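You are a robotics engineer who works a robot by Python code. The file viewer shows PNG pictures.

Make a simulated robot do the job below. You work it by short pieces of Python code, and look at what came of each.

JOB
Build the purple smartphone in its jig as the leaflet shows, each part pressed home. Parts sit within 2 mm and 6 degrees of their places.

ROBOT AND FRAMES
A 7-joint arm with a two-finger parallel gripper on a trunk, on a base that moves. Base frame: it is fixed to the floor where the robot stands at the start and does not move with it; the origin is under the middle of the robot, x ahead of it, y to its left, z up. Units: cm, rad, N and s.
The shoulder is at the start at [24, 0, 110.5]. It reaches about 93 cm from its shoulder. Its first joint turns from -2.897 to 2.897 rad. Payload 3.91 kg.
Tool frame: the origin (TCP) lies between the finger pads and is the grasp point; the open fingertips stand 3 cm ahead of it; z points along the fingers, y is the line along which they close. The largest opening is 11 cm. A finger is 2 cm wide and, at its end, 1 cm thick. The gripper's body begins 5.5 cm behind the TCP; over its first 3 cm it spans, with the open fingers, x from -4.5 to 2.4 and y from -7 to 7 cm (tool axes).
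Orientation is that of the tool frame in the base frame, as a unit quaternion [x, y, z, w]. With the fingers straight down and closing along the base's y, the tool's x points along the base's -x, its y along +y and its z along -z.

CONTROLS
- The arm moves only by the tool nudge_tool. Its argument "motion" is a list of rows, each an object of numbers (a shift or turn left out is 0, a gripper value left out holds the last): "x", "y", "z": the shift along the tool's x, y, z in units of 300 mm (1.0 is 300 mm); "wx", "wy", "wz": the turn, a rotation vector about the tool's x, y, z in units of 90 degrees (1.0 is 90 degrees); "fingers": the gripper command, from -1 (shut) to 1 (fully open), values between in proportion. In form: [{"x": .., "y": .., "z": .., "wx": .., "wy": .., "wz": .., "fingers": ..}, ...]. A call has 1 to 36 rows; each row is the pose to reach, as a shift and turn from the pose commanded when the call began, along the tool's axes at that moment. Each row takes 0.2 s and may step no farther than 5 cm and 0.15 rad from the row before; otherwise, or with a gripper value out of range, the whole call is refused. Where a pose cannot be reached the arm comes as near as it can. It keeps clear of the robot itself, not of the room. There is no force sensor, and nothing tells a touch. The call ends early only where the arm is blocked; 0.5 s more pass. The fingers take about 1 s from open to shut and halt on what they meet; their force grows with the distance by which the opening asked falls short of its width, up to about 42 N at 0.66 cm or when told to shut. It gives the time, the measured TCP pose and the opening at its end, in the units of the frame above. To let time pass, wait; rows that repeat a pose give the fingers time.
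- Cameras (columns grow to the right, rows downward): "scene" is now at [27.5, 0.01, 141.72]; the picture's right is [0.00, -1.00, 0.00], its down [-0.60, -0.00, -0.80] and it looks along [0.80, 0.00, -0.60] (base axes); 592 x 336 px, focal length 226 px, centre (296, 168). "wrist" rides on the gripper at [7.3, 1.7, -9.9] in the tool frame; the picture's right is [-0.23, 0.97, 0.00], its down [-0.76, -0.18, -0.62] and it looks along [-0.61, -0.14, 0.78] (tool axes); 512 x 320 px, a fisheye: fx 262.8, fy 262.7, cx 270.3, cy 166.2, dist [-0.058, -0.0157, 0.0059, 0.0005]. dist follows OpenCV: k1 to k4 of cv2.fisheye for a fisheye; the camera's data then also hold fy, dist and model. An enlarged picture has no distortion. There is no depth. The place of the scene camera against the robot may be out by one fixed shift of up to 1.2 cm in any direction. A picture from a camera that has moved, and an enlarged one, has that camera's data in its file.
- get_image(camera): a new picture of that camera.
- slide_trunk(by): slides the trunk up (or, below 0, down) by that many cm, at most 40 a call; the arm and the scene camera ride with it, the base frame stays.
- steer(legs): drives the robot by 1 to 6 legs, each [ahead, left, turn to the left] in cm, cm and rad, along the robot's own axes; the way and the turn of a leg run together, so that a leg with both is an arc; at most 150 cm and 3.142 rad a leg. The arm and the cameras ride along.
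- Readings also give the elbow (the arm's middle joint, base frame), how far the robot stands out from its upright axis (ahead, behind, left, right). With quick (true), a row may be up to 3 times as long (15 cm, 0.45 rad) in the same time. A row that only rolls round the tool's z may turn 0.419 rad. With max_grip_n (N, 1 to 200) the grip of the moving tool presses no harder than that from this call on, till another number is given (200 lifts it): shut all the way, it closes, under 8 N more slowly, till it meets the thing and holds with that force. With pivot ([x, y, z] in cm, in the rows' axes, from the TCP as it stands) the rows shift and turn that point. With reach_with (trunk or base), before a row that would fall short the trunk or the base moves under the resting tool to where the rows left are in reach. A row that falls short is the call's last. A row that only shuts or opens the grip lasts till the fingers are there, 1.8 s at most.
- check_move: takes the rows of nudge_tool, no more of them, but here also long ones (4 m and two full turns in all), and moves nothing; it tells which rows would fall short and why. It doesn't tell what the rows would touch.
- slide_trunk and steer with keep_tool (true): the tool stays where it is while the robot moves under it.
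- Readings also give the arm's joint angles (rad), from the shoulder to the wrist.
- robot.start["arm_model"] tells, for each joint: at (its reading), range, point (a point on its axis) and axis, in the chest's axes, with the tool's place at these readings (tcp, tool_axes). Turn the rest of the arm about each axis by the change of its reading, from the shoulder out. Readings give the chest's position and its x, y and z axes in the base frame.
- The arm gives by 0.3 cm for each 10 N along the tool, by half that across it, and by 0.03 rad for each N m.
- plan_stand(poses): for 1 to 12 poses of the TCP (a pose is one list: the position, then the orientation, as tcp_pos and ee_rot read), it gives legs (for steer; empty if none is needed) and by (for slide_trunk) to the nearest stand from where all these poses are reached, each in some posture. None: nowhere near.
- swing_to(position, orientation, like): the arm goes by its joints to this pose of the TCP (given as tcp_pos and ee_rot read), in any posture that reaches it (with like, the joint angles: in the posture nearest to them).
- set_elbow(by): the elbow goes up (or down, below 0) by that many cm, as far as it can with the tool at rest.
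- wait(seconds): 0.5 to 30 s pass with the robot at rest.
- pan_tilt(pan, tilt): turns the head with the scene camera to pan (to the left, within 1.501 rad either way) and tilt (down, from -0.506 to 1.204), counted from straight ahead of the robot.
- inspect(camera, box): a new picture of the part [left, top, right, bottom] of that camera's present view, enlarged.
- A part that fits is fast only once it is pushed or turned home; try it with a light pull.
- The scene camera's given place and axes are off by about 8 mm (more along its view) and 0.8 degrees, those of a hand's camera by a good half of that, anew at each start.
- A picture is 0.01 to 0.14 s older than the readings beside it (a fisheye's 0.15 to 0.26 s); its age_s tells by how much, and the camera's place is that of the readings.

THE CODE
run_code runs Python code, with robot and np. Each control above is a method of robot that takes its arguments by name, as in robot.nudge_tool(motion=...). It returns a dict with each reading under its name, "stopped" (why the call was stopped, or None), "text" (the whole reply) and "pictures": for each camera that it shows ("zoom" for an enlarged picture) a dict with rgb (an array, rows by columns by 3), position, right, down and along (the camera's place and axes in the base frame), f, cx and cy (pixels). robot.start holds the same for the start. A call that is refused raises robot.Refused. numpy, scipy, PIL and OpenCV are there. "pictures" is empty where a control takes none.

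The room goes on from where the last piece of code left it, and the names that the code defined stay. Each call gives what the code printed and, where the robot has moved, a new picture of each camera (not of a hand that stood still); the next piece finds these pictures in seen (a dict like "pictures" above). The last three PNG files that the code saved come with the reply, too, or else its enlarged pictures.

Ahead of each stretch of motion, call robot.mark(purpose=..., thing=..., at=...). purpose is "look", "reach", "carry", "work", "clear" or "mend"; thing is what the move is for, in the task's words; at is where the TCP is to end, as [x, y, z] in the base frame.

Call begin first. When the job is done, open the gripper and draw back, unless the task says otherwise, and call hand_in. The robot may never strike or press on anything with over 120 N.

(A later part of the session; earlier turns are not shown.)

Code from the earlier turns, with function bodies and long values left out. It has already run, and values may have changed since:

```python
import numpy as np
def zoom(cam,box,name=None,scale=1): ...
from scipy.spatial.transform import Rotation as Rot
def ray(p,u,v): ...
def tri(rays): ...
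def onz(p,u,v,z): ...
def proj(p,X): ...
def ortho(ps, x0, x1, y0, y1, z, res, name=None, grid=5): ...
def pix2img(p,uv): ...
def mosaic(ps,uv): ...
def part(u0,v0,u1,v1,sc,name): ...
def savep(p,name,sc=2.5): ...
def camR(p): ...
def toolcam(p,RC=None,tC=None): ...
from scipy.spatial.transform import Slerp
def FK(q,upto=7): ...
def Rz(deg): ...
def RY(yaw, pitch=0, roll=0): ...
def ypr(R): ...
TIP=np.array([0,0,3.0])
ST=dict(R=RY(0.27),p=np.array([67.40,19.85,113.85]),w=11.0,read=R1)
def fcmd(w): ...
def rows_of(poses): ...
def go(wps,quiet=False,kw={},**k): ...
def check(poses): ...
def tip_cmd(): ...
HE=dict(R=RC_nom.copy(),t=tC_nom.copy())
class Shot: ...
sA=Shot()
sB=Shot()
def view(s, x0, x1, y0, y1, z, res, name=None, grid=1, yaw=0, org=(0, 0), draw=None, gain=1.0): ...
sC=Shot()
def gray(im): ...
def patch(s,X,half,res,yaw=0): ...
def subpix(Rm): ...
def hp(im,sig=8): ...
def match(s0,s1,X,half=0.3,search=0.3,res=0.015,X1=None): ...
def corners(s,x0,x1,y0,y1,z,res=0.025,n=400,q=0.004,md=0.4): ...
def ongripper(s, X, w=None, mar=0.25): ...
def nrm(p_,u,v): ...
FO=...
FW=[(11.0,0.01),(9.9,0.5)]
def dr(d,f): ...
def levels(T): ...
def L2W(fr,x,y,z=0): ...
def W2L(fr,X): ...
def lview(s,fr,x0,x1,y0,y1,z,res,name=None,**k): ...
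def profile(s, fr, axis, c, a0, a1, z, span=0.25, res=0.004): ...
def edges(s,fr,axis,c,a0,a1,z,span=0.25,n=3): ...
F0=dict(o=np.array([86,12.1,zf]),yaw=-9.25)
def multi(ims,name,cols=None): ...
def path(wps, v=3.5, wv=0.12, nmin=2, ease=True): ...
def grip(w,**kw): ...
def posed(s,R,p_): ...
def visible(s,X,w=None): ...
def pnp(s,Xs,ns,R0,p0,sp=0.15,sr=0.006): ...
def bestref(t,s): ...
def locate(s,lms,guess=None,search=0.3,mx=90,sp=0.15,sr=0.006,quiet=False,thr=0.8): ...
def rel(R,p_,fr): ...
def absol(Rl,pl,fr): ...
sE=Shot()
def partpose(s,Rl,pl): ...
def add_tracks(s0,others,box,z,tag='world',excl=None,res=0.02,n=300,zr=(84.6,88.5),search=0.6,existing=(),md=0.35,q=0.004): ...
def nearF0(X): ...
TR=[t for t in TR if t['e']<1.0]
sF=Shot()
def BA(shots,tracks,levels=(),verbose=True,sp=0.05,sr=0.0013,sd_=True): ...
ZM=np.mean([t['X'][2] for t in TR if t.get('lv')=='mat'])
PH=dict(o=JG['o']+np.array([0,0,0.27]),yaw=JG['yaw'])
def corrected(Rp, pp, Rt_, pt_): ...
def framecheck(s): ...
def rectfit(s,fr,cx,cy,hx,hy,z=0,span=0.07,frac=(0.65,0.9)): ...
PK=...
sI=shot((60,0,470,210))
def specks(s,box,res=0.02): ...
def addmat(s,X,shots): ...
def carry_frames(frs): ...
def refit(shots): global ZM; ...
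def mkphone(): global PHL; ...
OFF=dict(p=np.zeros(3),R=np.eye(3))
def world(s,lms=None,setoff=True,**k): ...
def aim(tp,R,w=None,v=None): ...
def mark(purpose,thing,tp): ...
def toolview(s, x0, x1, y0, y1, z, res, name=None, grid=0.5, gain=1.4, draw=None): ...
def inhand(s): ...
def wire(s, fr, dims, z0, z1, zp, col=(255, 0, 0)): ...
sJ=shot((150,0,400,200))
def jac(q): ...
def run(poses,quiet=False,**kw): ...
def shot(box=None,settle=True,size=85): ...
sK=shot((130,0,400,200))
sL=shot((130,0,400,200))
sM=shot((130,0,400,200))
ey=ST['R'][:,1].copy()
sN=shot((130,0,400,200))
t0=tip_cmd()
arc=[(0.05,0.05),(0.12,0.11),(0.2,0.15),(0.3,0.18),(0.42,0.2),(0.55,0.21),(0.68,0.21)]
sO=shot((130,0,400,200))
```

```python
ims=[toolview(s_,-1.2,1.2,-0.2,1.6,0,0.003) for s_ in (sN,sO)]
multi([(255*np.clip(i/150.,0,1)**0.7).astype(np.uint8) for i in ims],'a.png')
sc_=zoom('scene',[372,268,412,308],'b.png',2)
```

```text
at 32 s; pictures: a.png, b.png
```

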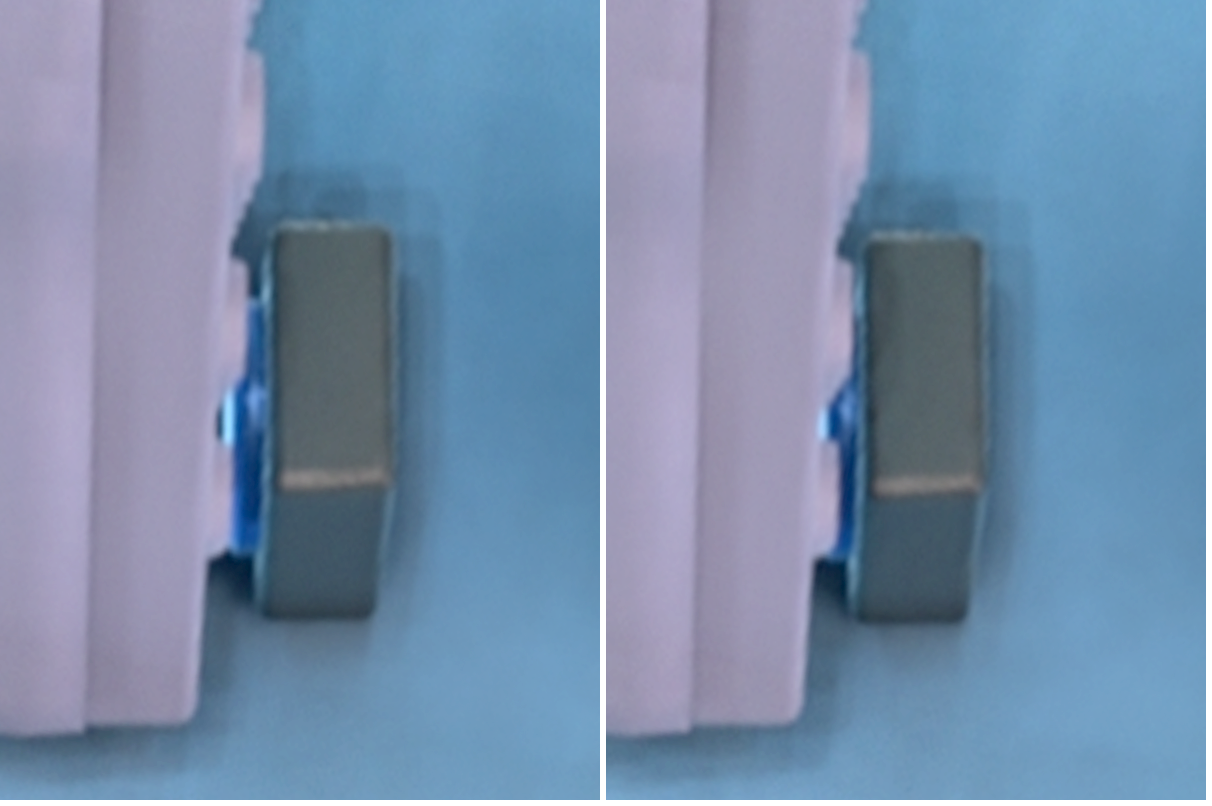

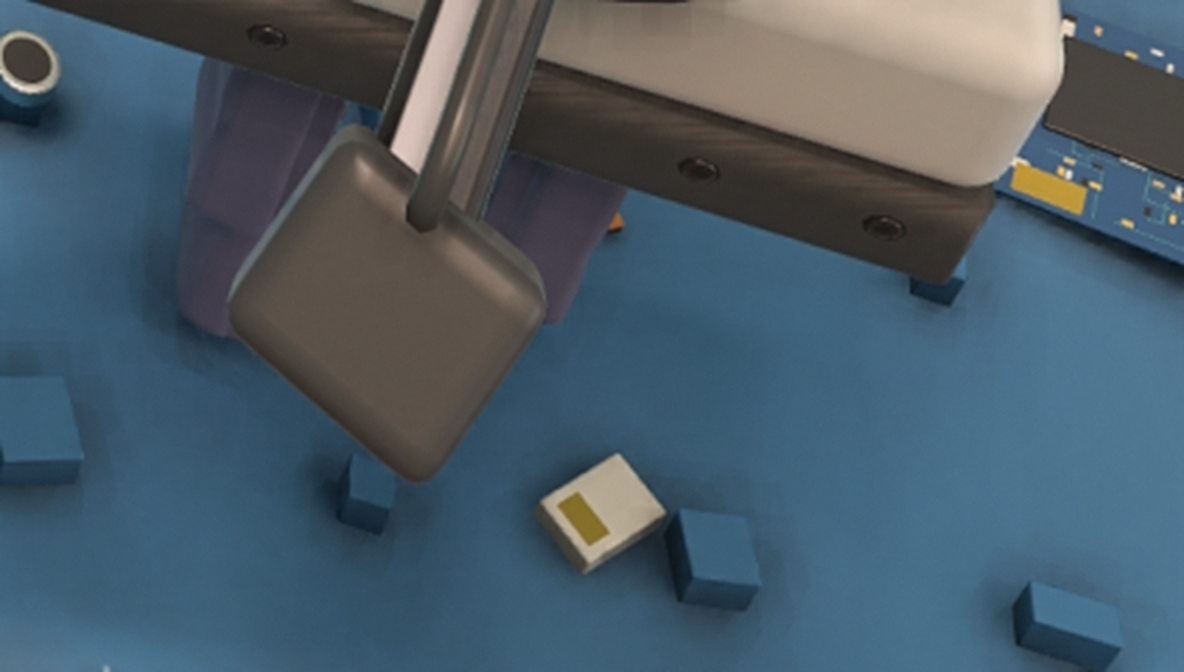

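```python
def tv2n(s,px,py,x1,y1,res,z): return inhand(s).norm(np.array([x1-py*res,y1-px*res,z]))
FW+=[(0.44,0.012),(1.875,0.012)]
FO+=[(tv2n(sJ,427,763,2,2,.004,.17),1,1,2),(tv2n(sJ,565,763,2,2,.004,.17),-1,1,2),(tv2n(sM,198,610,2,2,.005,.17),1,1,3),(tv2n(sM,596,610,2,2,.005,.17),-1,1,3)]
def addobs(s):
    for t,n,e in zip(s.last['used'],s.last['ns'],s.last['e']):
        if e<1.5 and t['tag']!='phone': t['ob'][s.id]=n
for s_ in (sJ,sK,sN): addobs(s_)
KEY=[sA,sB,sC,sE,sF,sI,sJ,sK,sN]
oldHE=dict(HE)
refit(KEY);mkphone()
for s_ in (sL,sM,sO): world(s_,quiet=True)
```

```text
it 2 px err median 0.1334830223131059 HE rot deg [ 0.403  0.316 -0.784] t [  7.637   1.53  -10.383] a,dl,w [ 0.974  0.068 11.002 10.101  0.432  1.89 ]
sd [0.06  0.043 0.041] [0.019 0.012 0.022 0.005 0.006]
0 drot deg [ 0.036 -0.018 -0.007] dpos [-0.148 -0.023  0.015] | tip-cmd [-0.133 -0.015 -0.003] [ 0.017 -0.029  0.016]
1 drot deg [-0.049  0.093 -0.024] dpos [0.034 0.047 0.001] | tip-cmd [ 0.007 -0.077 -0.107] [-0.022  0.077 -0.261]
2 drot deg [-0.011 -0.107  0.003] dpos [ 0.049 -0.021 -0.037] | tip-cmd [0.035 0.018 0.017] [ 0.212  0.16  -0.182]
4 drot deg [0.043 0.039 0.039] dpos [0.01  0.058 0.262] | tip-cmd [ 0.022 -0.054  0.229] [0.097 0.11  0.015]
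5 drot deg [ 0.027 -0.     0.013] dpos [-0.038  0.029  0.003] | tip-cmd [-0.017 -0.07  -0.014] [0.091 0.061 0.036]
8 drot deg [ 0.015 -0.022 -0.004] dpos [0.018 0.03  0.007] | tip-cmd [ 0.07   0.163 -0.066] [-0.103 -0.133 -0.173]
9 drot deg [0.01  0.004 0.072] dpos [-0.     0.013 -0.029] | tip-cmd [ 0.001 -0.066  0.008] [0.212 0.142 0.291]
10 drot deg [-0.008 -0.001 -0.028] dpos [ 0.003 -0.018 -0.01 ] | tip-cmd [ 0.097 -0.036  0.061] [ 0.271 -0.02   0.093]
13 drot deg [-0.001  0.029 -0.041] dpos [-0.031 -0.039  0.055] | tip-cmd [ 0.05  -0.015  0.037] [0.225 0.032 0.151]
frame moved [-0.059  0.041  0.13 ] -0.008
frame moved [-0.059  0.041  0.13 ] -0.008
frame moved [-0.062  0.03   0.129] -0.007
ZM 85.11957950508302 bad 1
shot 11 tip [ 75.406 -16.143  85.191] in phone [ -6.654 -16.669  -2.204] tip-cmd [ 0.094 -0.031  0.1  ] [0.221 0.015 0.072] w 0.44
shot 12 tip [ 75.45  -16.048  85.198] in phone [ -6.629 -16.567  -2.196] tip-cmd [0.137 0.064 0.108] [ 0.268 -0.019  0.068] w 1.87
shot 14 tip [ 74.606 -18.02   85.806] in phone [ -7.091 -18.661  -1.589] tip-cmd [-0.043 -0.043  0.055] [0.249 0.003 0.093] w 1.89
at 32 s; pictures: none, as the robot has not moved
```

```python
DT=0.07   # the fingers' lowest point lies this far beyond my tip point
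def H2W(s,x,y,z):
    R,p_=s.tool();return p_+R@(TIP+np.array([-x,y,-z]))
def boxview(s,o,yaw,dims,z0,z1,name,half=1.2,res=0.004,gain=1.8):
    # picture in the part's own axes at the height of its top
    fr=dict(o=np.array([o[0],o[1],0.]),yaw=yaw);v=posed(s,Rz(-yaw)@s.tool()[0],Rz(-yaw)@(s.tool()[1]-fr['o']))
    hx,hy=(half,half) if np.isscalar(half) else half
    return view(v,-hx,hx,-hy,hy,z1,res,name,grid=0.5,gain=gain,draw=wire(v,dict(o=np.zeros(3),yaw=0),dims,z0,z1,z1))
c=H2W(sO,0.11,0.63,0);print(c)
boxview(sO,c,-19.3,(0.8,0.33),ZM,ZM+0.8,'a.png');
```

```text
[ 74.918 -17.462  85.808]
at 32 s; pictures: a.png
```

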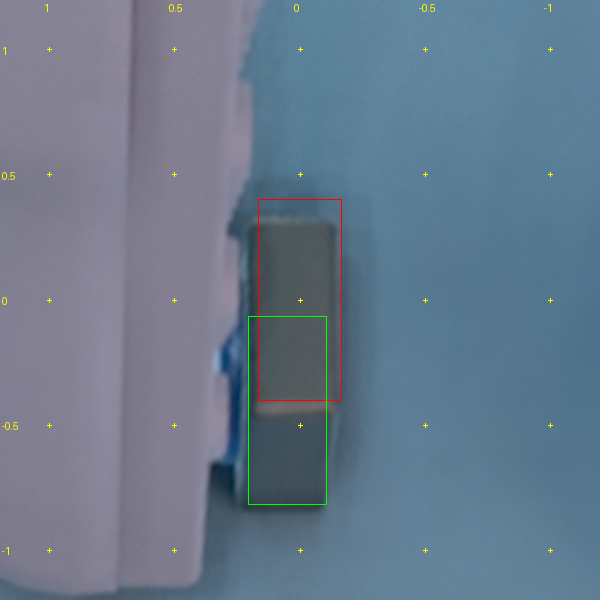

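```python
Pc=c+Rz(-19.3)@np.array([-0.04,0.075,0]);Pc[2]=ZM
g1=Pc+[0,0,0.42+DT+0.06];t0=tip_cmd();OFF.update(p=np.array([0.03,0,0.03]),R=np.eye(3))
wp=[(t0+[0,0,0.9]+0.15*ey,ST['R'],None,0.6),aim(g1+[0,0,2.2],RY(45,12),None),aim(g1+[0,0,1.5],RY(70.7,25),None),aim(g1+[0,0,0.05],RY(70.7,25),None,0.45)]
pl_=path(wp);print(len(pl_))
check(pl_+[(g1-RY(70.7,p_)@TIP+[0,0,.3],RY(70.7,p_),None) for p_ in (10,-5,-20,-38)])
```

```text
20
every row is in reach
at 32 s; pictures: scene, wrist
```

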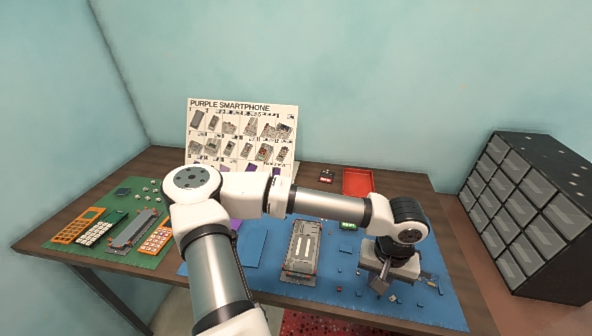

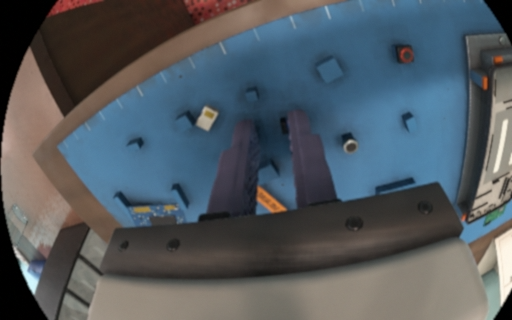

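```python
mark('mend','front camera (regrip across its width)',g1)
run(pl_)
sP=shot((60,0,470,210));world(sP)
print('tip rel part',(sP.fix[1]+sP.fix[0]@TIP-Pc)@Rz(-19.3))
boxview(sP,c+Rz(-19.3)@np.array([-0.04,0.02,0]),70.7,(0.33,0.8),ZM,ZM+0.8,'a.png',half=2,res=0.005);
```

```text
t 36.2 cmd [ 75.294 -16.181  88.409] [70.7 25.  -0. ] | read-cmd [-0.004 -0.039  0.001] [-0.097  0.176  0.16 ] w 1.89 q [-0.922, 1.532, 1.663, 2.318, 1.431, 1.15, 0.569] stopped None
locate: n 11 of 18 inl 11 med 0.30 sd deg [0.047 0.052 0.022] cm [0.004 0.003 0.008] | shift [-0.002  0.038 -0.045] [-0.049 -0.032 -0.011]
shot 15 tip [ 74.919 -17.42   85.733] in phone [ -6.895 -18.014  -1.662] tip-cmd [ 0.044 -0.043  0.044] [-0.144  0.24   0.086] w 1.89
tip rel part [ 0.027 -0.036  0.614]
at 37 s; pictures: scene, wrist, a.png
```

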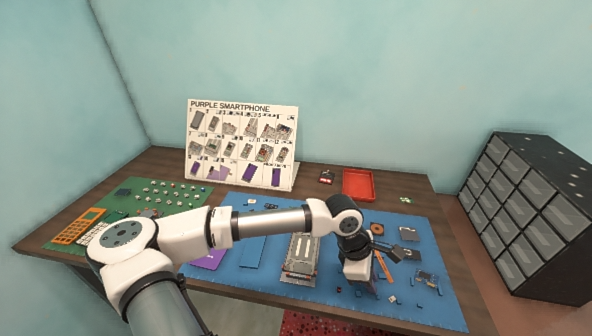

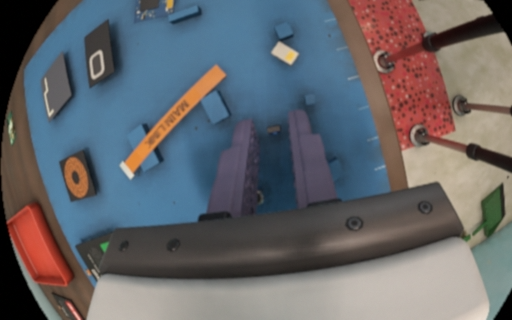

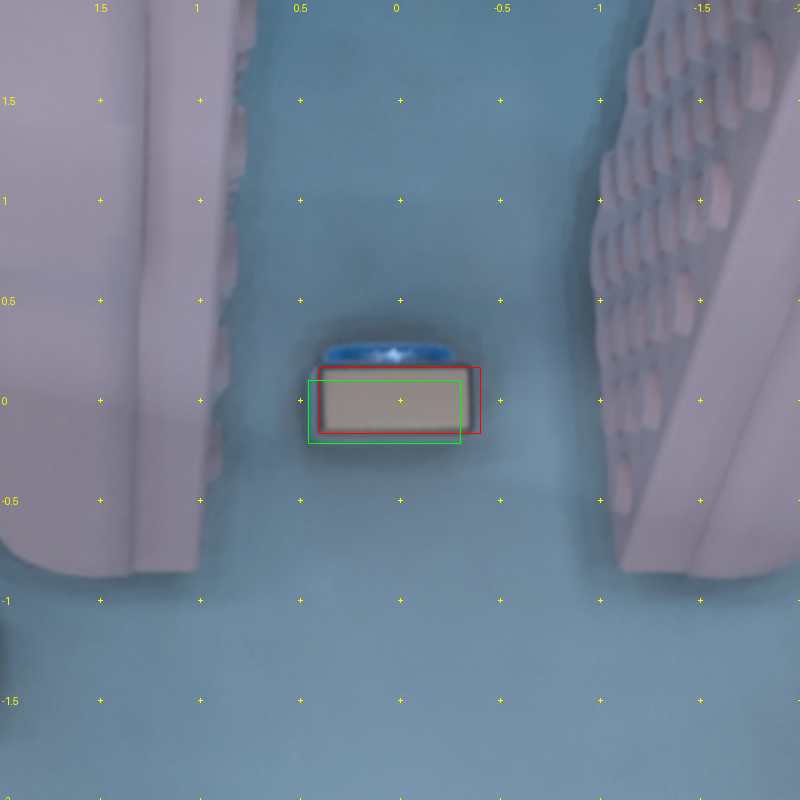

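```python
t0=tip_cmd()
run([(ST['p']+[-0.02,0.007,-0.07],ST['R'],None),(ST['p']+[-0.02,0.007,-0.07],ST['R'],0)],max_grip_n=6)
sQ=shot((200,60,330,190));
toolview(sQ,-2,2,-2,2,0.2,0.005,'a.png',gain=2);
assert 0.7<sQ.read['width']<0.86
g2=Pc+[0,0,0.616+DT+0.08]
mark('mend','front camera (roll it onto its base)',g2)
go([aim(g1+[0,0,0.7],RY(70.7,20),None,0.5),aim(g2+[0,0,0.8],RY(70.7,-33),None),aim(g2+[0,0,0.5],RY(70.7,-38),None),aim(g2,RY(70.7,-38),None,0.3)])
sR=shot((60,0,470,210));world(sR)
print('tip rel part',(sR.fix[1]+sR.fix[0]@TIP-Pc)@Rz(-19.3))
toolview(sR,-2,2,-2,2,0.2,0.005,'b.png',gain=2);
```

```text
t 38.2 cmd [ 75.274 -16.174  88.339] [70.7 25.  -0. ] | read-cmd [ 0.076  0.044 -0.009] [-0.097  0.176  0.16 ] w 0.76 q [-0.922, 1.532, 1.665, 2.318, 1.433, 1.148, 0.569] stopped None
Traceback (most recent call last):
  File "code46", line 6, in <module>
    assert 0.7<sQ.read['width']<0.86
           ^^^^^^^^^^^^^^^^^^^^^^^^^
AssertionError
at 39 s; pictures: scene, wrist, a.png
```

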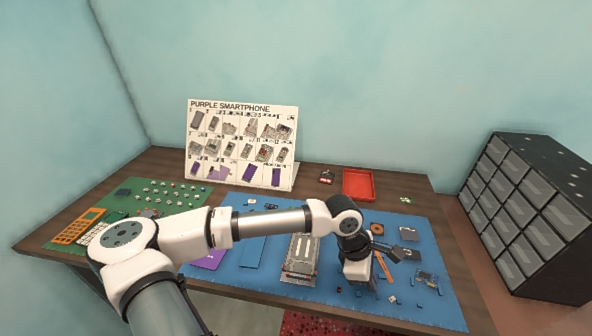

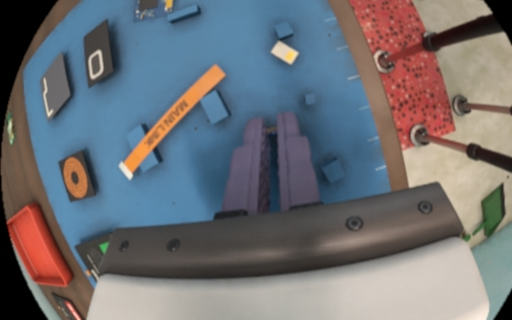

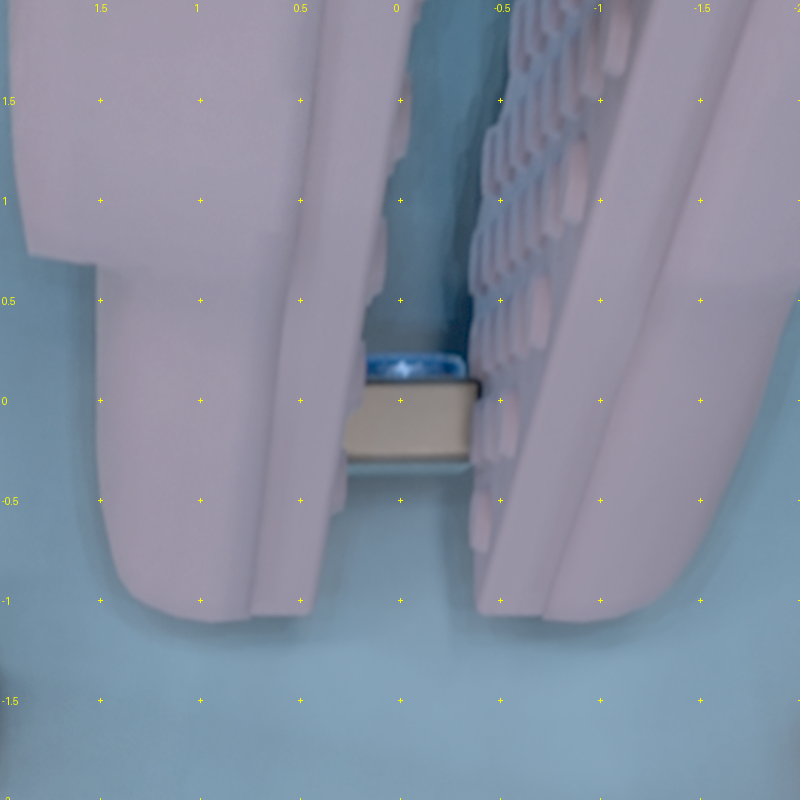

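```python
print(sQ.read['width'])
assert 0.6<sQ.read['width']<0.86
g2=Pc+[0,0,0.616+DT+0.08]
mark('mend','front camera (roll it onto its base)',g2)
go([aim(g1+[0,0,0.7],RY(70.7,20),None,0.5),aim(g2+[0,0,0.8],RY(70.7,-33),None),aim(g2+[0,0,0.5],RY(70.7,-38),None),aim(g2,RY(70.7,-38),None,0.3)])
sR=shot((60,0,470,210));world(sR)
print('tip rel part',(sR.fix[1]+sR.fix[0]@TIP-Pc)@Rz(-19.3))
toolview(sR,-2,2,-2,2,0.2,0.005,'b.png',gain=2);
```

```text
0.67
t 41.6 cmd [ 74.254 -19.09   88.198] [ 70.747 -38.241  -0.098] | read-cmd [ 0.086 -0.15  -0.088] [ 0.117 -0.298  0.137] w 0.68 q [-0.077, 1.901, 1.957, 2.122, 1.44, 1.749, -0.04] stopped None
locate: n 17 of 32 inl 17 med 0.26 sd deg [0.021 0.033 0.017] cm [0.002 0.008 0.005] | shift [-0.049  0.004 -0.067] [ 0.009  0.013 -0.017]
shot 17 tip [ 74.896 -17.423  85.783] in phone [ -6.916 -18.021  -1.611] tip-cmd [ 0.035 -0.088 -0.058] [ 0.1   -0.214  0.114] w 0.68
tip rel part [ 0.007 -0.046  0.664]
at 42 s; pictures: scene, wrist, b.png
```

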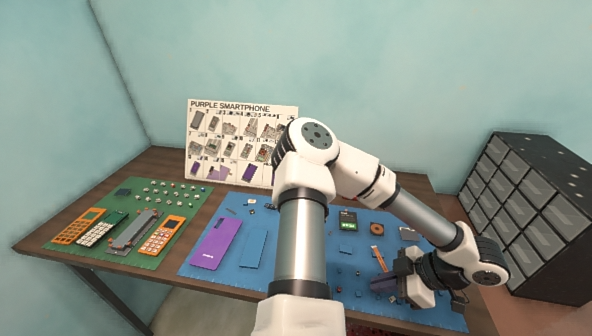

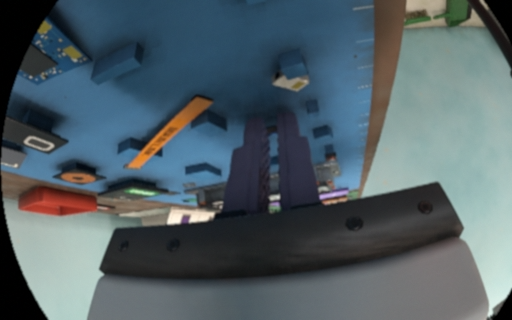

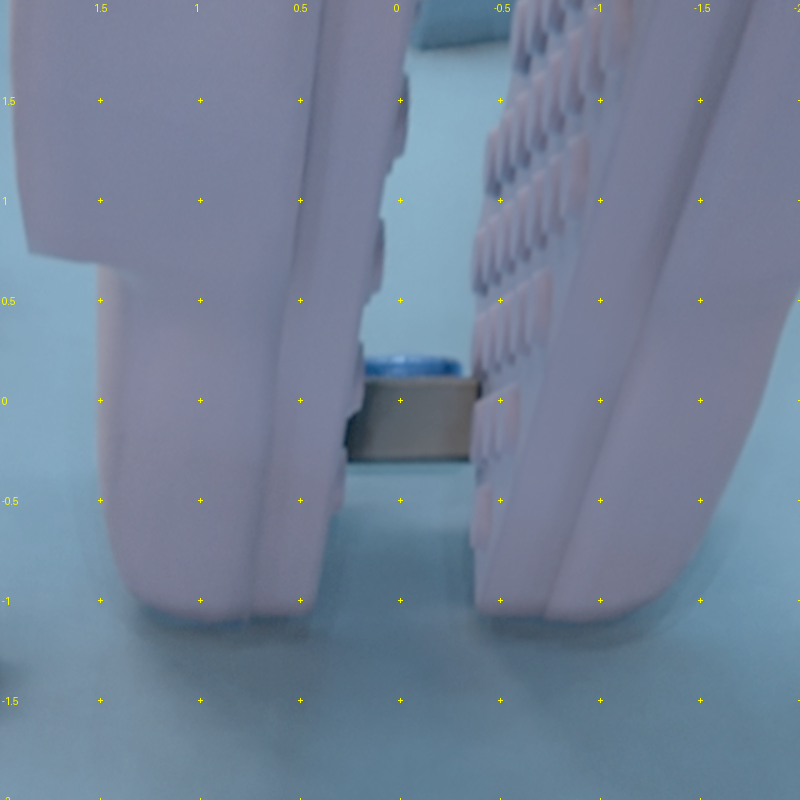

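```python
grip(1.6)
sS=shot((200,60,330,190));world(sS,setoff=False,quiet=True)
toolview(sS,-2,2,-2,2,0.0,0.005,'b.png',gain=2);
```

```text
t 42.9 cmd [ 74.254 -19.09   88.198] [ 70.747 -38.241  -0.098] | read-cmd [ 0.076 -0.14  -0.088] [ 0.009 -0.179  0.029] w 1.59 q [-0.077, 1.901, 1.957, 2.124, 1.44, 1.749, -0.04] stopped None
locate: too few 0 1
shot 18 tip [ 74.941 -17.427  85.85 ] in phone [ -6.872 -18.017  -1.545] tip-cmd [ 0.079 -0.092  0.008] [ 0.091 -0.225  0.131] w 1.59
at 43 s; pictures: scene, wrist, b.png
```

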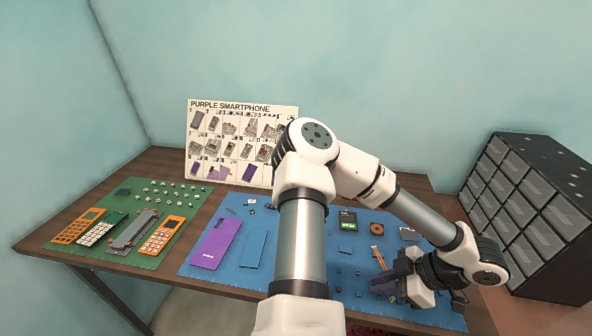

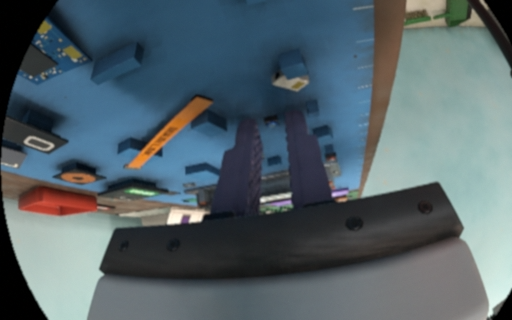

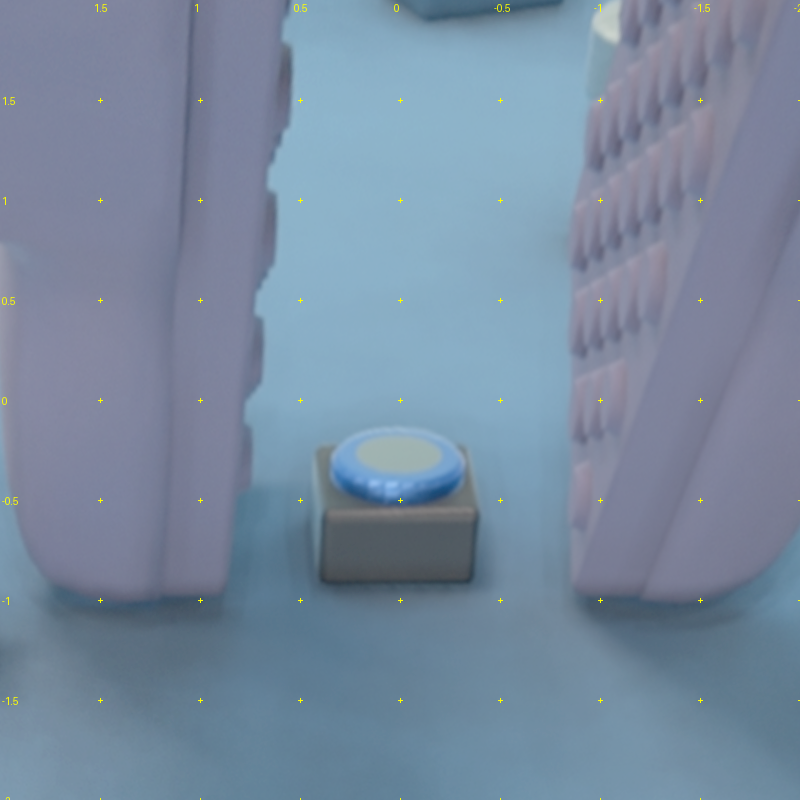

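```python
sS.fix=sR.fix
def px2z(s,px,py,x1,y1,res,zp,z):
    o_,d=s.rayn(tv2n(s,px,py,x1,y1,res,zp));return o_+d*(z-o_[2])/d[2]
A=px2z(sS,320,582,2,2,.005,0,ZM);B=px2z(sS,474,582,2,2,.005,0,ZM);Lc=px2z(sS,399,454,2,2,.005,0,ZM+0.44);print(A,B,np.linalg.norm(A-B),Lc)
yw=np.degrees(np.arctan2(*(A-B)[[1,0]]))-90;cc=(A+B)/2+Rz(yw)@np.array([0.4,0,0]);print(yw,cc)
g1=np.r_[cc[:2],ZM+0.19];OFF.update(p=np.array([0.04,-0.02,0.03]),R=np.eye(3))
mark('reach','front camera (blue ring)',g1)
t0=tip_cmd()
go([(t0+[0,0,0.6],RY(70.7,-33),None,0.5),aim(g1+[0,0,1.3],RY(yw,-3),None),aim(g1+[0,0,0.9],RY(yw),None,0.5),aim(g1+[0,0,0.06],RY(yw),None,0.35)])
sT=shot((60,0,470,210));world(sT)
print('tip rel part',(sT.fix[1]+sT.fix[0]@TIP-np.r_[cc[:2],ZM])@Rz(yw))
boxview(sT,cc,yw,(0.8,0.8),ZM,ZM+0.33,'a.png');
```

```text
[ 74.371 -17.772  85.12 ] [ 75.11  -18.028  85.12 ] 0.78201782304667 [ 74.88 -17.5   85.56]
70.86351412792712 [ 74.871 -17.522  85.12 ]
t 45.7 cmd [ 74.831 -17.502  88.34 ] [70.864  0.    -0.   ] | read-cmd [-0.081 -0.028 -0.02 ] [-0.081 -0.027  0.16 ] w 1.59 q [-0.607, 1.775, 1.716, 2.311, 1.517, 1.328, 0.23] stopped None
locate: n 10 of 14 inl 10 med 0.21 sd deg [0.058 0.055 0.028] cm [0.003 0.004 0.008] | shift [ 0.038 -0.01   0.042] [-0.062 -0.018 -0.032]
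shot 19 tip [ 74.83  -17.575  85.333] in phone [ -6.954 -18.182  -2.062] tip-cmd [-0.001 -0.073 -0.006] [-0.154 -0.088  0.098] w 1.59
tip rel part [-0.064  0.022  0.214]
at 46 s; pictures: scene, wrist, a.png
```

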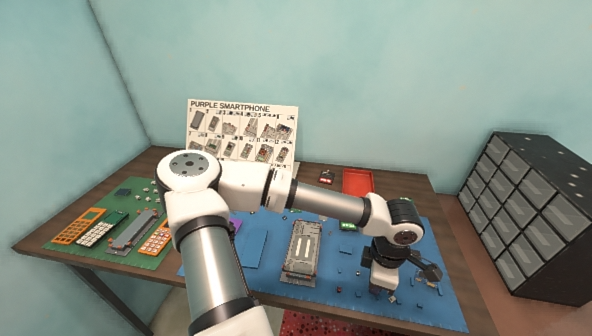

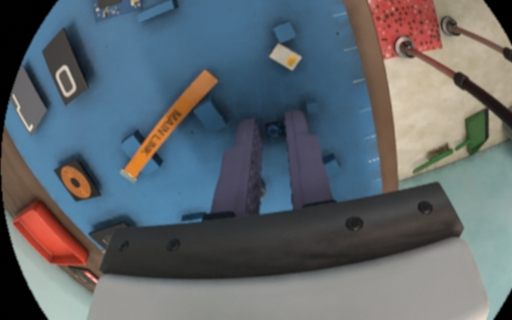

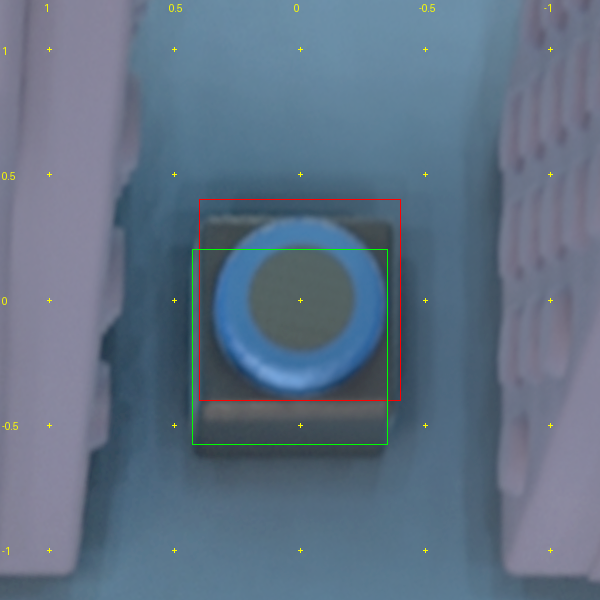

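```python
run([(ST['p']+[0,0,-0.04],ST['R'],None),(ST['p']+[0,0,-0.04],ST['R'],0)],max_grip_n=6)
sU=shot((130,0,400,200));world(sU)
toolview(sU,-1.5,1.5,-1.5,1.5,0.14,0.004,'a.png',gain=2,draw=wire(inhand(sU),dict(o=np.zeros(3),yaw=0),(0.8,0.8),-0.18,0.14,0.14));
```

```text
t 47.9 cmd [ 74.831 -17.502  88.3  ] [70.864  0.    -0.   ] | read-cmd [-0.011 -0.108  0.04 ] [-0.081 -0.027  0.16 ] w 0.73 q [-0.606, 1.775, 1.717, 2.309, 1.518, 1.328, 0.23] stopped None
locate: n 10 of 11 inl 10 med 0.26 sd deg [0.059 0.055 0.029] cm [0.003 0.005 0.008] | shift [ 0.016  0.045 -0.049] [-0.059  0.    -0.025]
shot 20 tip [ 74.837 -17.561  85.241] in phone [ -6.949 -18.168  -2.154] tip-cmd [ 0.006 -0.059 -0.059] [-0.157 -0.051  0.07 ] w 0.73
at 48 s; pictures: scene, wrist, a.png
```

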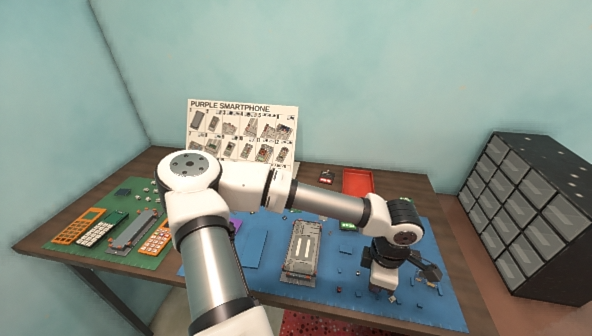

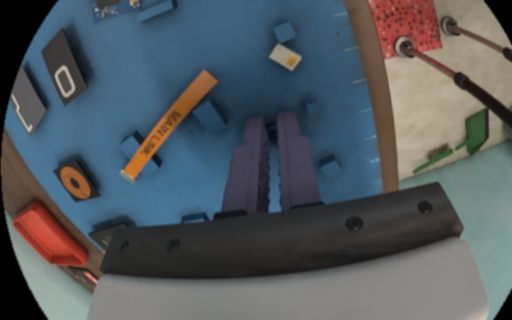

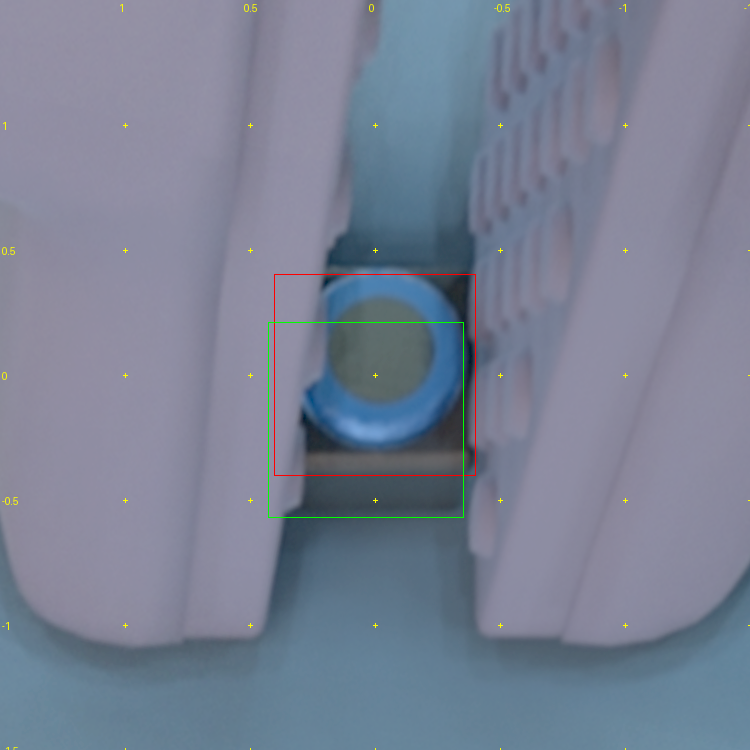

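```python
def locate(s,lms,guess=None,search=0.3,mx=90,sp=0.15,sr=0.006,quiet=False,thr=0.8):
    R,p_=guess if guess is not None else s.tool();R0,p0=R,p_
    for it,se in enumerate((search,0.08)):
        v=posed(s,R,p_);X=np.array([t['X'] for t in lms]);idx=np.where(visible(v,X))[0]
        if len(idx)>mx: idx=idx[np.argsort(np.linalg.norm(X[idx]-(p_+R@TIP),axis=1))][:mx]
        Xs=[];ns=[];used=[]
        for j in idx:
            t=lms[j];m=match(bestref(t,v),v,t['X'],t.get('half',0.24),se,0.02 if it==0 else 0.012)
            if m is not None and m[1]>thr: Xs.append(t['X']);ns.append(v.norm(m[0]));used.append(t)
        if len(Xs)<3: print('locate: too few',len(Xs),len(idx));return None
        R,p_,e,sd=pnp(s,Xs,ns,R0,p0,sp,sr)
    s.last=dict(used=used,ns=ns,e=e,sd=sd)
    if not quiet: print('locate: n',len(Xs),'of',len(idx),'inl',(e<2).sum(),'med %.2f'%np.median(e),'sd deg',np.degrees(sd[:3]),'cm',sd[3:],'| shift',p_+R@TIP-p0-R0@TIP,ypr(R)-ypr(R0))
    return R,p_
def mkphone():
    global PHL,PV
    dR=Rz(PH['yaw']-F0['yaw']);mv=lambda X:PH['o']+dR@(X-F0['o']);PV={}
    for s_ in (sA,sB,sC): PV[s_.id]=posed(s_,dR@s_.fix[0],mv(s_.fix[1]))
    pts=[]
    for nm,(hx,hy) in dict(gold=(.755,.755),white=(.6,.6),red=(.505,.505),ear=(.35,.752),front=(.4,.4),motor=(.5,.5),jack=(.725,.455),sub=(1.3,2.2),batt=(3.71,2.805)).items():
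        for a_ in(1,-1):
            for b_ in(1,-1): pts.append((PK[nm][0]+a_*hx,PK[nm][1]+b_*hy,0.14 if hx<1 else 0.24))
    for x in(1.85,-3.53):
        for y in(1.55,0.92,-0.92,-1.55): pts.append((x,y,0.24))
    PHL=[dict(X=L2W(PH,x,y,0),half=h,refs=[PV[2] if x>-4.7 else PV[1]],tag='phone',ob={}) for x,y,h in pts if x>-7.8]
mkphone()
print([W2L(F0,t['X']).round(3) for t in TR if t.get('lv')=='floor0'][:3])
def P2W(x,y,z): return L2W(PH,x,y,z)
def RP(rel=0,pitch=0,roll=0): return RY(PH['yaw']+rel,pitch,roll)
def carry(tp,R,w=None,lift=2.5,over=1.6,zmin=None,vd=0.5):
    # lift, arc across, come straight down onto the hover point tp (true tip position)
    t0=tip_cmd();zt=max(t0[2]+lift,tp[2]+over+0.6) if zmin is None else zmin
    sl=Slerp([0,1],Rot.from_matrix([ST['R'],R]));up=max(1.2,(zt-t0[2])*0.7)
    return [(t0+[0,0,up],ST['R'],None,1.1),(np.r_[(t0[:2]+tp[:2])/2,zt],sl(0.5).as_matrix(),w),aim(tp+[0,0,over],R),aim(tp,R,None,vd)]
hv=P2W(*PK['front'],0.8);OFF.update(p=np.array([0.0,-0.03,0.0]),R=np.eye(3))
mark('carry','front camera (blue ring)',P2W(*PK['front'],0.38))
go(carry(hv,RP(90),zmin=90.2))
sV=shot((60,0,470,210));world(sV)
def pview(s,cx,cy,z,name,half=1.5,res=0.004,gain=1.5,draw=None,rel=0):
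    hx,hy=(half,half) if np.isscalar(half) else half
    v=posed(s,Rz(-PH['yaw'])@s.tool()[0],W2L(PH,s.tool()[1]))
    return view(v,cx-hx,cx+hx,cy-hy,cy+hy,z,res,name,grid=0.5,gain=gain,draw=draw(v) if draw else None)
def pk(nm,dims,z1=0.001,zp=0): return lambda v:wire(v,dict(o=np.r_[PK[nm],0],yaw=0),dims,0,z1,zp)
pview(sV,7,-1.5,0,'a.png',half=(2.5,3.5),res=0.005,draw=pk('front',(.8,.8)));
toolview(sV,-1.5,1.5,-1.5,1.5,0.32,0.004,'b.png',gain=2);
```

```text
[array([-4.482, -2.755,  0.006]), array([ 1.779, -0.937,  0.007]), array([ 2.823, -2.739,  0.005])]
t 51.5 cmd [91.929 -4.523 91.195] [79.279  0.    -0.   ] | read-cmd [-0.019 -0.037  0.125] [-0.24  -0.015  0.161] w 0.73 q [-0.829, 1.763, 1.677, 1.881, 1.421, 1.412, 0.738] stopped None
locate: n 24 of 30 inl 24 med 0.29 sd deg [0.047 0.033 0.024] cm [0.004 0.007 0.01 ] | shift [0.039 0.027 0.01 ] [-0.026  0.001 -0.032]
shot 21 tip [91.953 -4.592 88.31 ] in phone [ 7.456 -2.241  0.915] tip-cmd [ 0.024 -0.069  0.115] [-0.242 -0.05   0.095] w 0.73
at 52 s; pictures: scene, wrist, a.png, b.png
```

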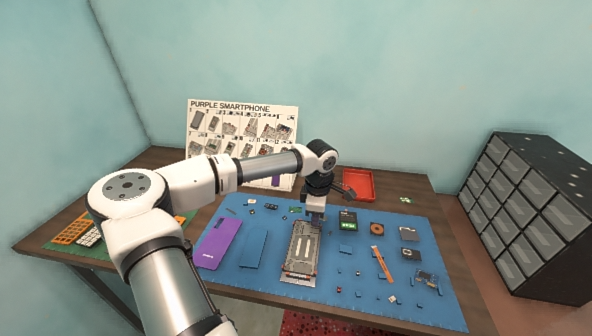

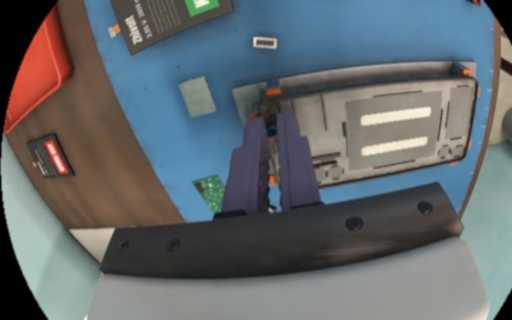

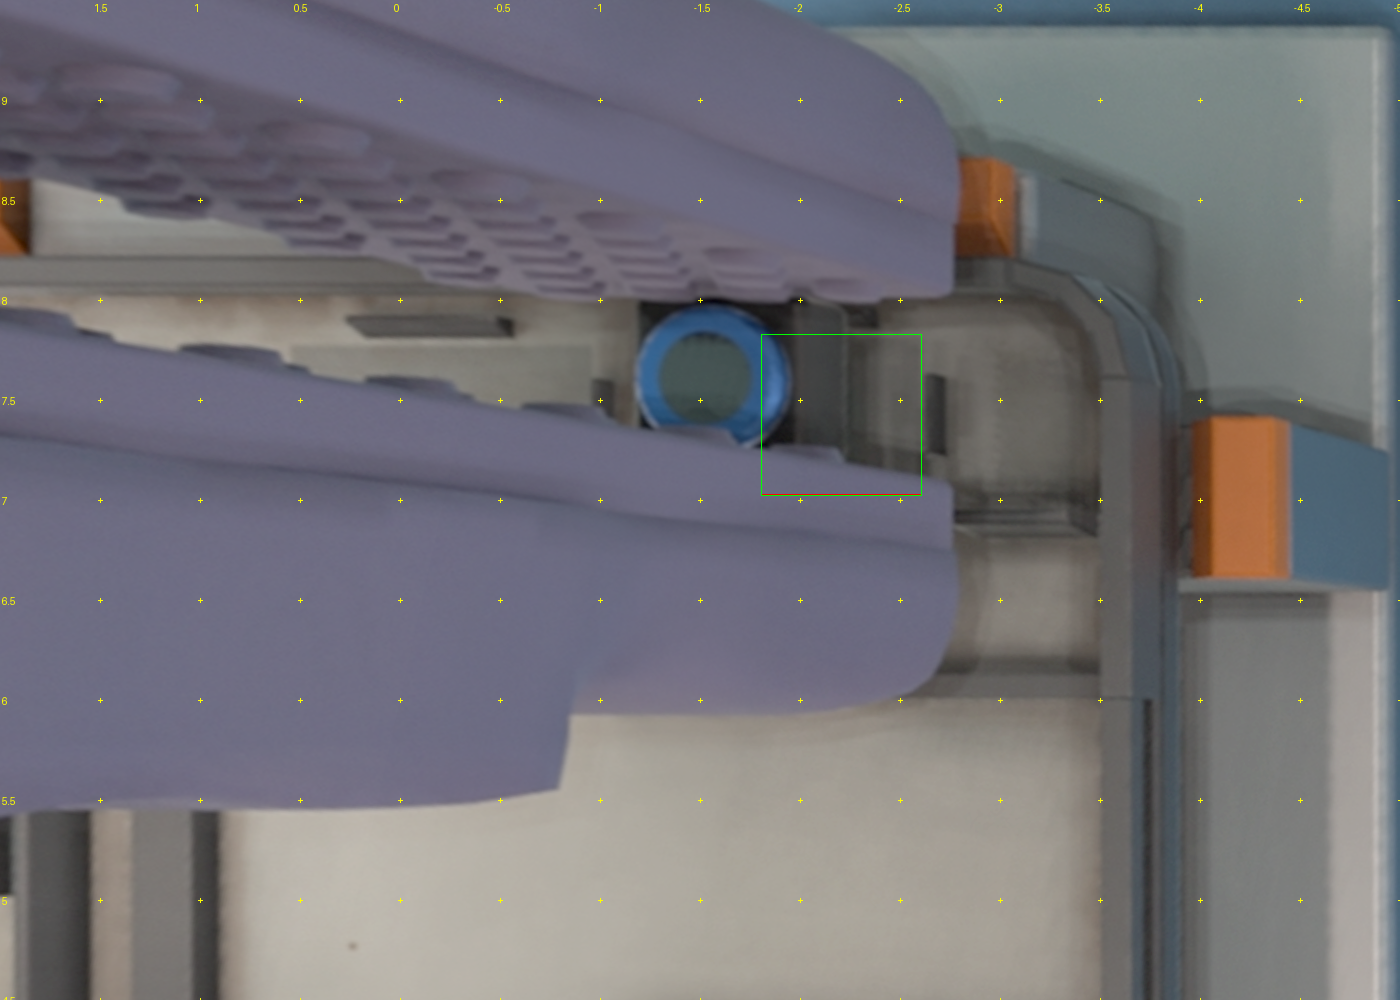

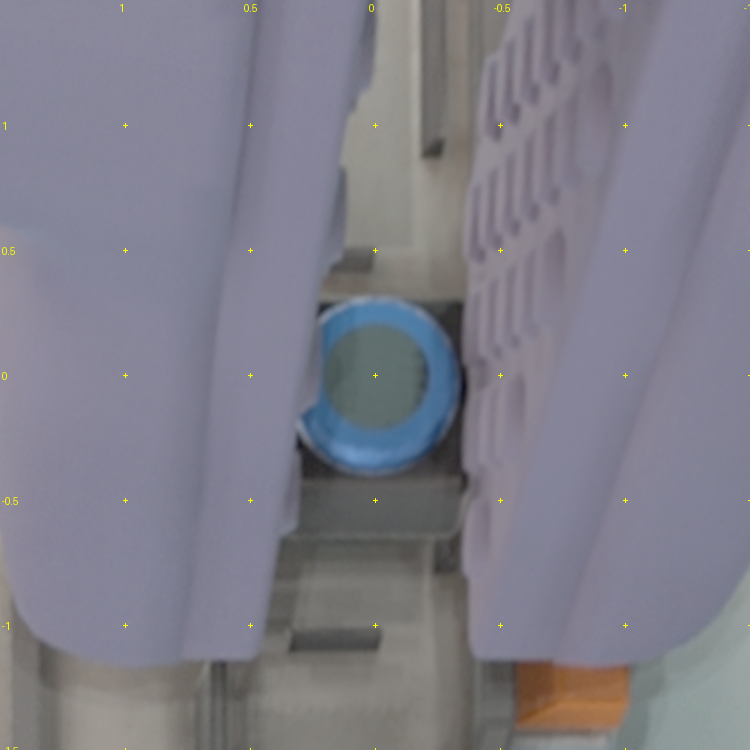

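```python
def lower(tp,R=None,v=0.2,box=(130,0,420,210),**k):
    go([aim(tp,ST['R'] if R is None else R,None,v) if R is not None else (np.asarray(tp)-OFF['p'],ST['R'],None,v)],quiet=True)
    s=shot(box);world(s,quiet=True,**k);return s
sW=lower(P2W(*PK['front'],0.39))
pview(sW,7.4,-2.2,0,'a.png',half=(1.2,1.8),res=0.004,draw=pk('front',(.8,.8)));
```

```text
shot 22 tip [91.961 -4.562 87.789] in phone [ 7.457 -2.21   0.394] tip-cmd [ 0.055 -0.079  0.119] [-0.269 -0.058  0.084] w 0.73
at 54 s; pictures: scene, wrist, a.png
```

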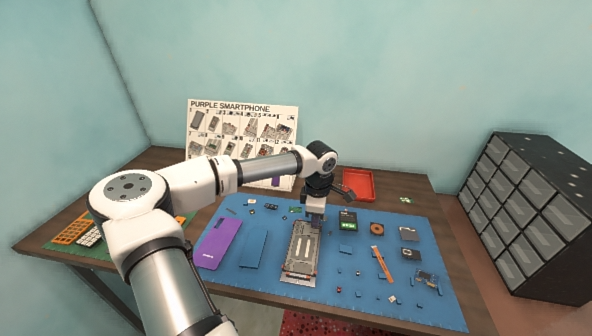

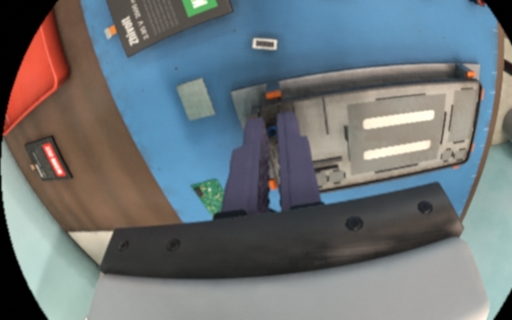

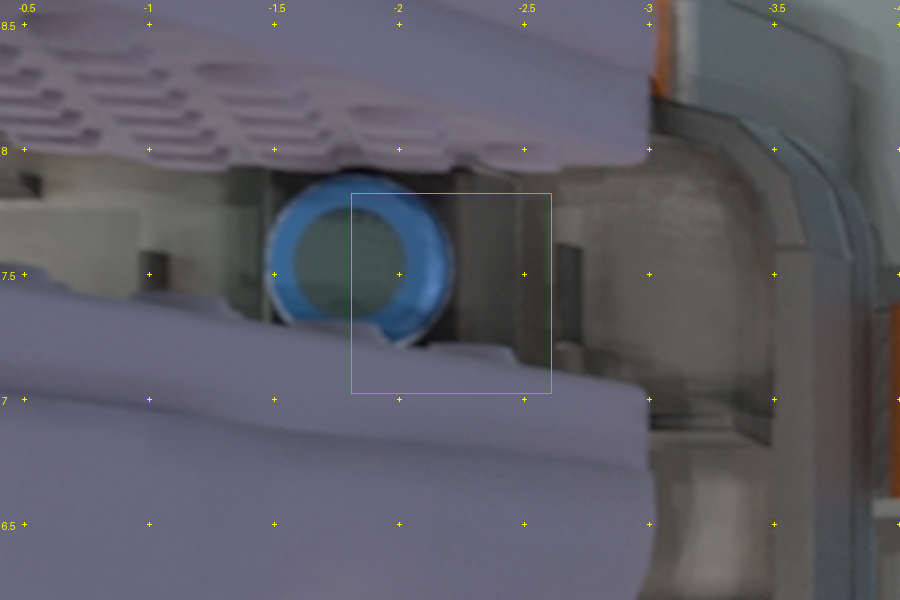

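```python
tp=P2W(PK['front'][0]-0.01,PK['front'][1],0.32)-OFF['p']
run([(tp-ST['R']@TIP,ST['R'],None)]*2+[(tp-ST['R']@TIP,ST['R'],1.25)])
sX=shot((130,0,420,210));world(sX,quiet=True)
def pbox(s,cx,cy,dims,z0,z1,name,yaw=0,half=1.2,res=0.004,gain=1.8):
    return boxview(s,P2W(cx,cy,0),PH['yaw']+yaw,dims,PH['o'][2]+z0,PH['o'][2]+z1,name,half=half,res=res,gain=gain)
pbox(sX,*PK['front'],(0.8,0.8),0,0.33,'a.png',yaw=90);
```

```text
t 54.6 cmd [91.865 -4.473 90.596] [79.279  0.    -0.   ] | read-cmd [ 0.045 -0.007  0.224] [ 0.01  -0.03   0.323] w 1.22 q [-0.831, 1.756, 1.688, 1.885, 1.431, 1.403, 0.73] stopped None
shot 23 tip [91.908 -4.57  87.796] in phone [ 7.407 -2.227  0.401] tip-cmd [ 0.043 -0.097  0.2  ] [ 0.014 -0.016  0.254] w 1.22
at 55 s; pictures: scene, wrist, a.png
```

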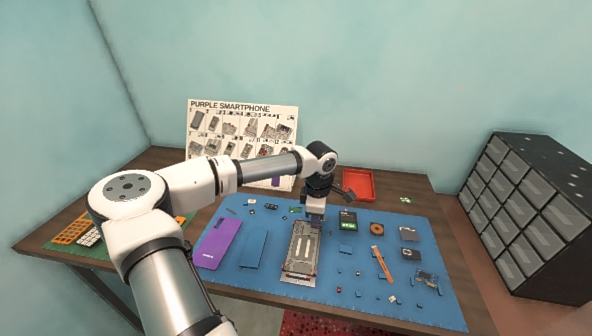

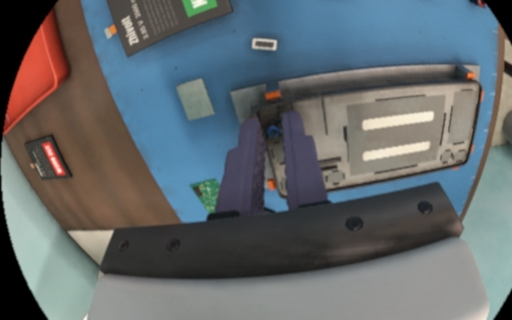

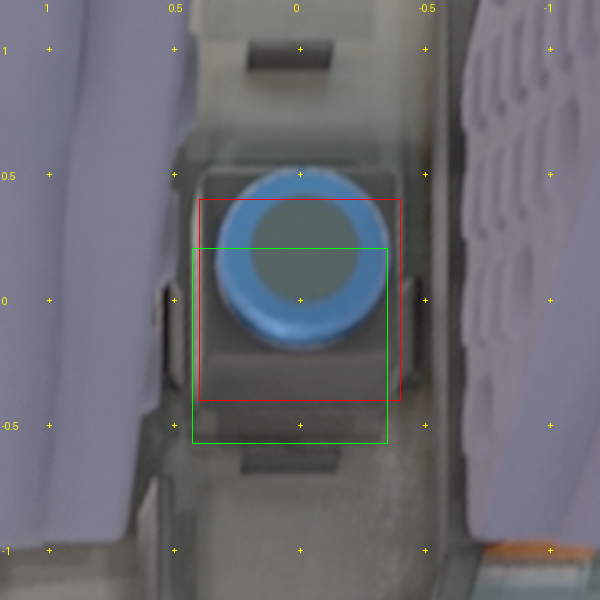

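```python
OFF['p']=np.array([0.045,-0.085,0.12])
mark('work','front camera (press home)',P2W(*PK['front'],0.55))
go([(P2W(*PK['front'],1.05)-OFF['p'],ST['R'],None,0.4)],quiet=True)
sY=shot((130,0,420,210));world(sY,quiet=True,setoff=False)
pbox(sY,*PK['front'],(0.8,0.8),0.27,0.6,'a.png',yaw=90);
```

```text
shot 24 tip [91.903 -4.527 88.348] in phone [ 7.394 -2.186  0.953] tip-cmd [ 0.019 -0.059  0.023] [0.041 0.021 0.115] w 1.22
at 57 s; pictures: scene, wrist, a.png
```

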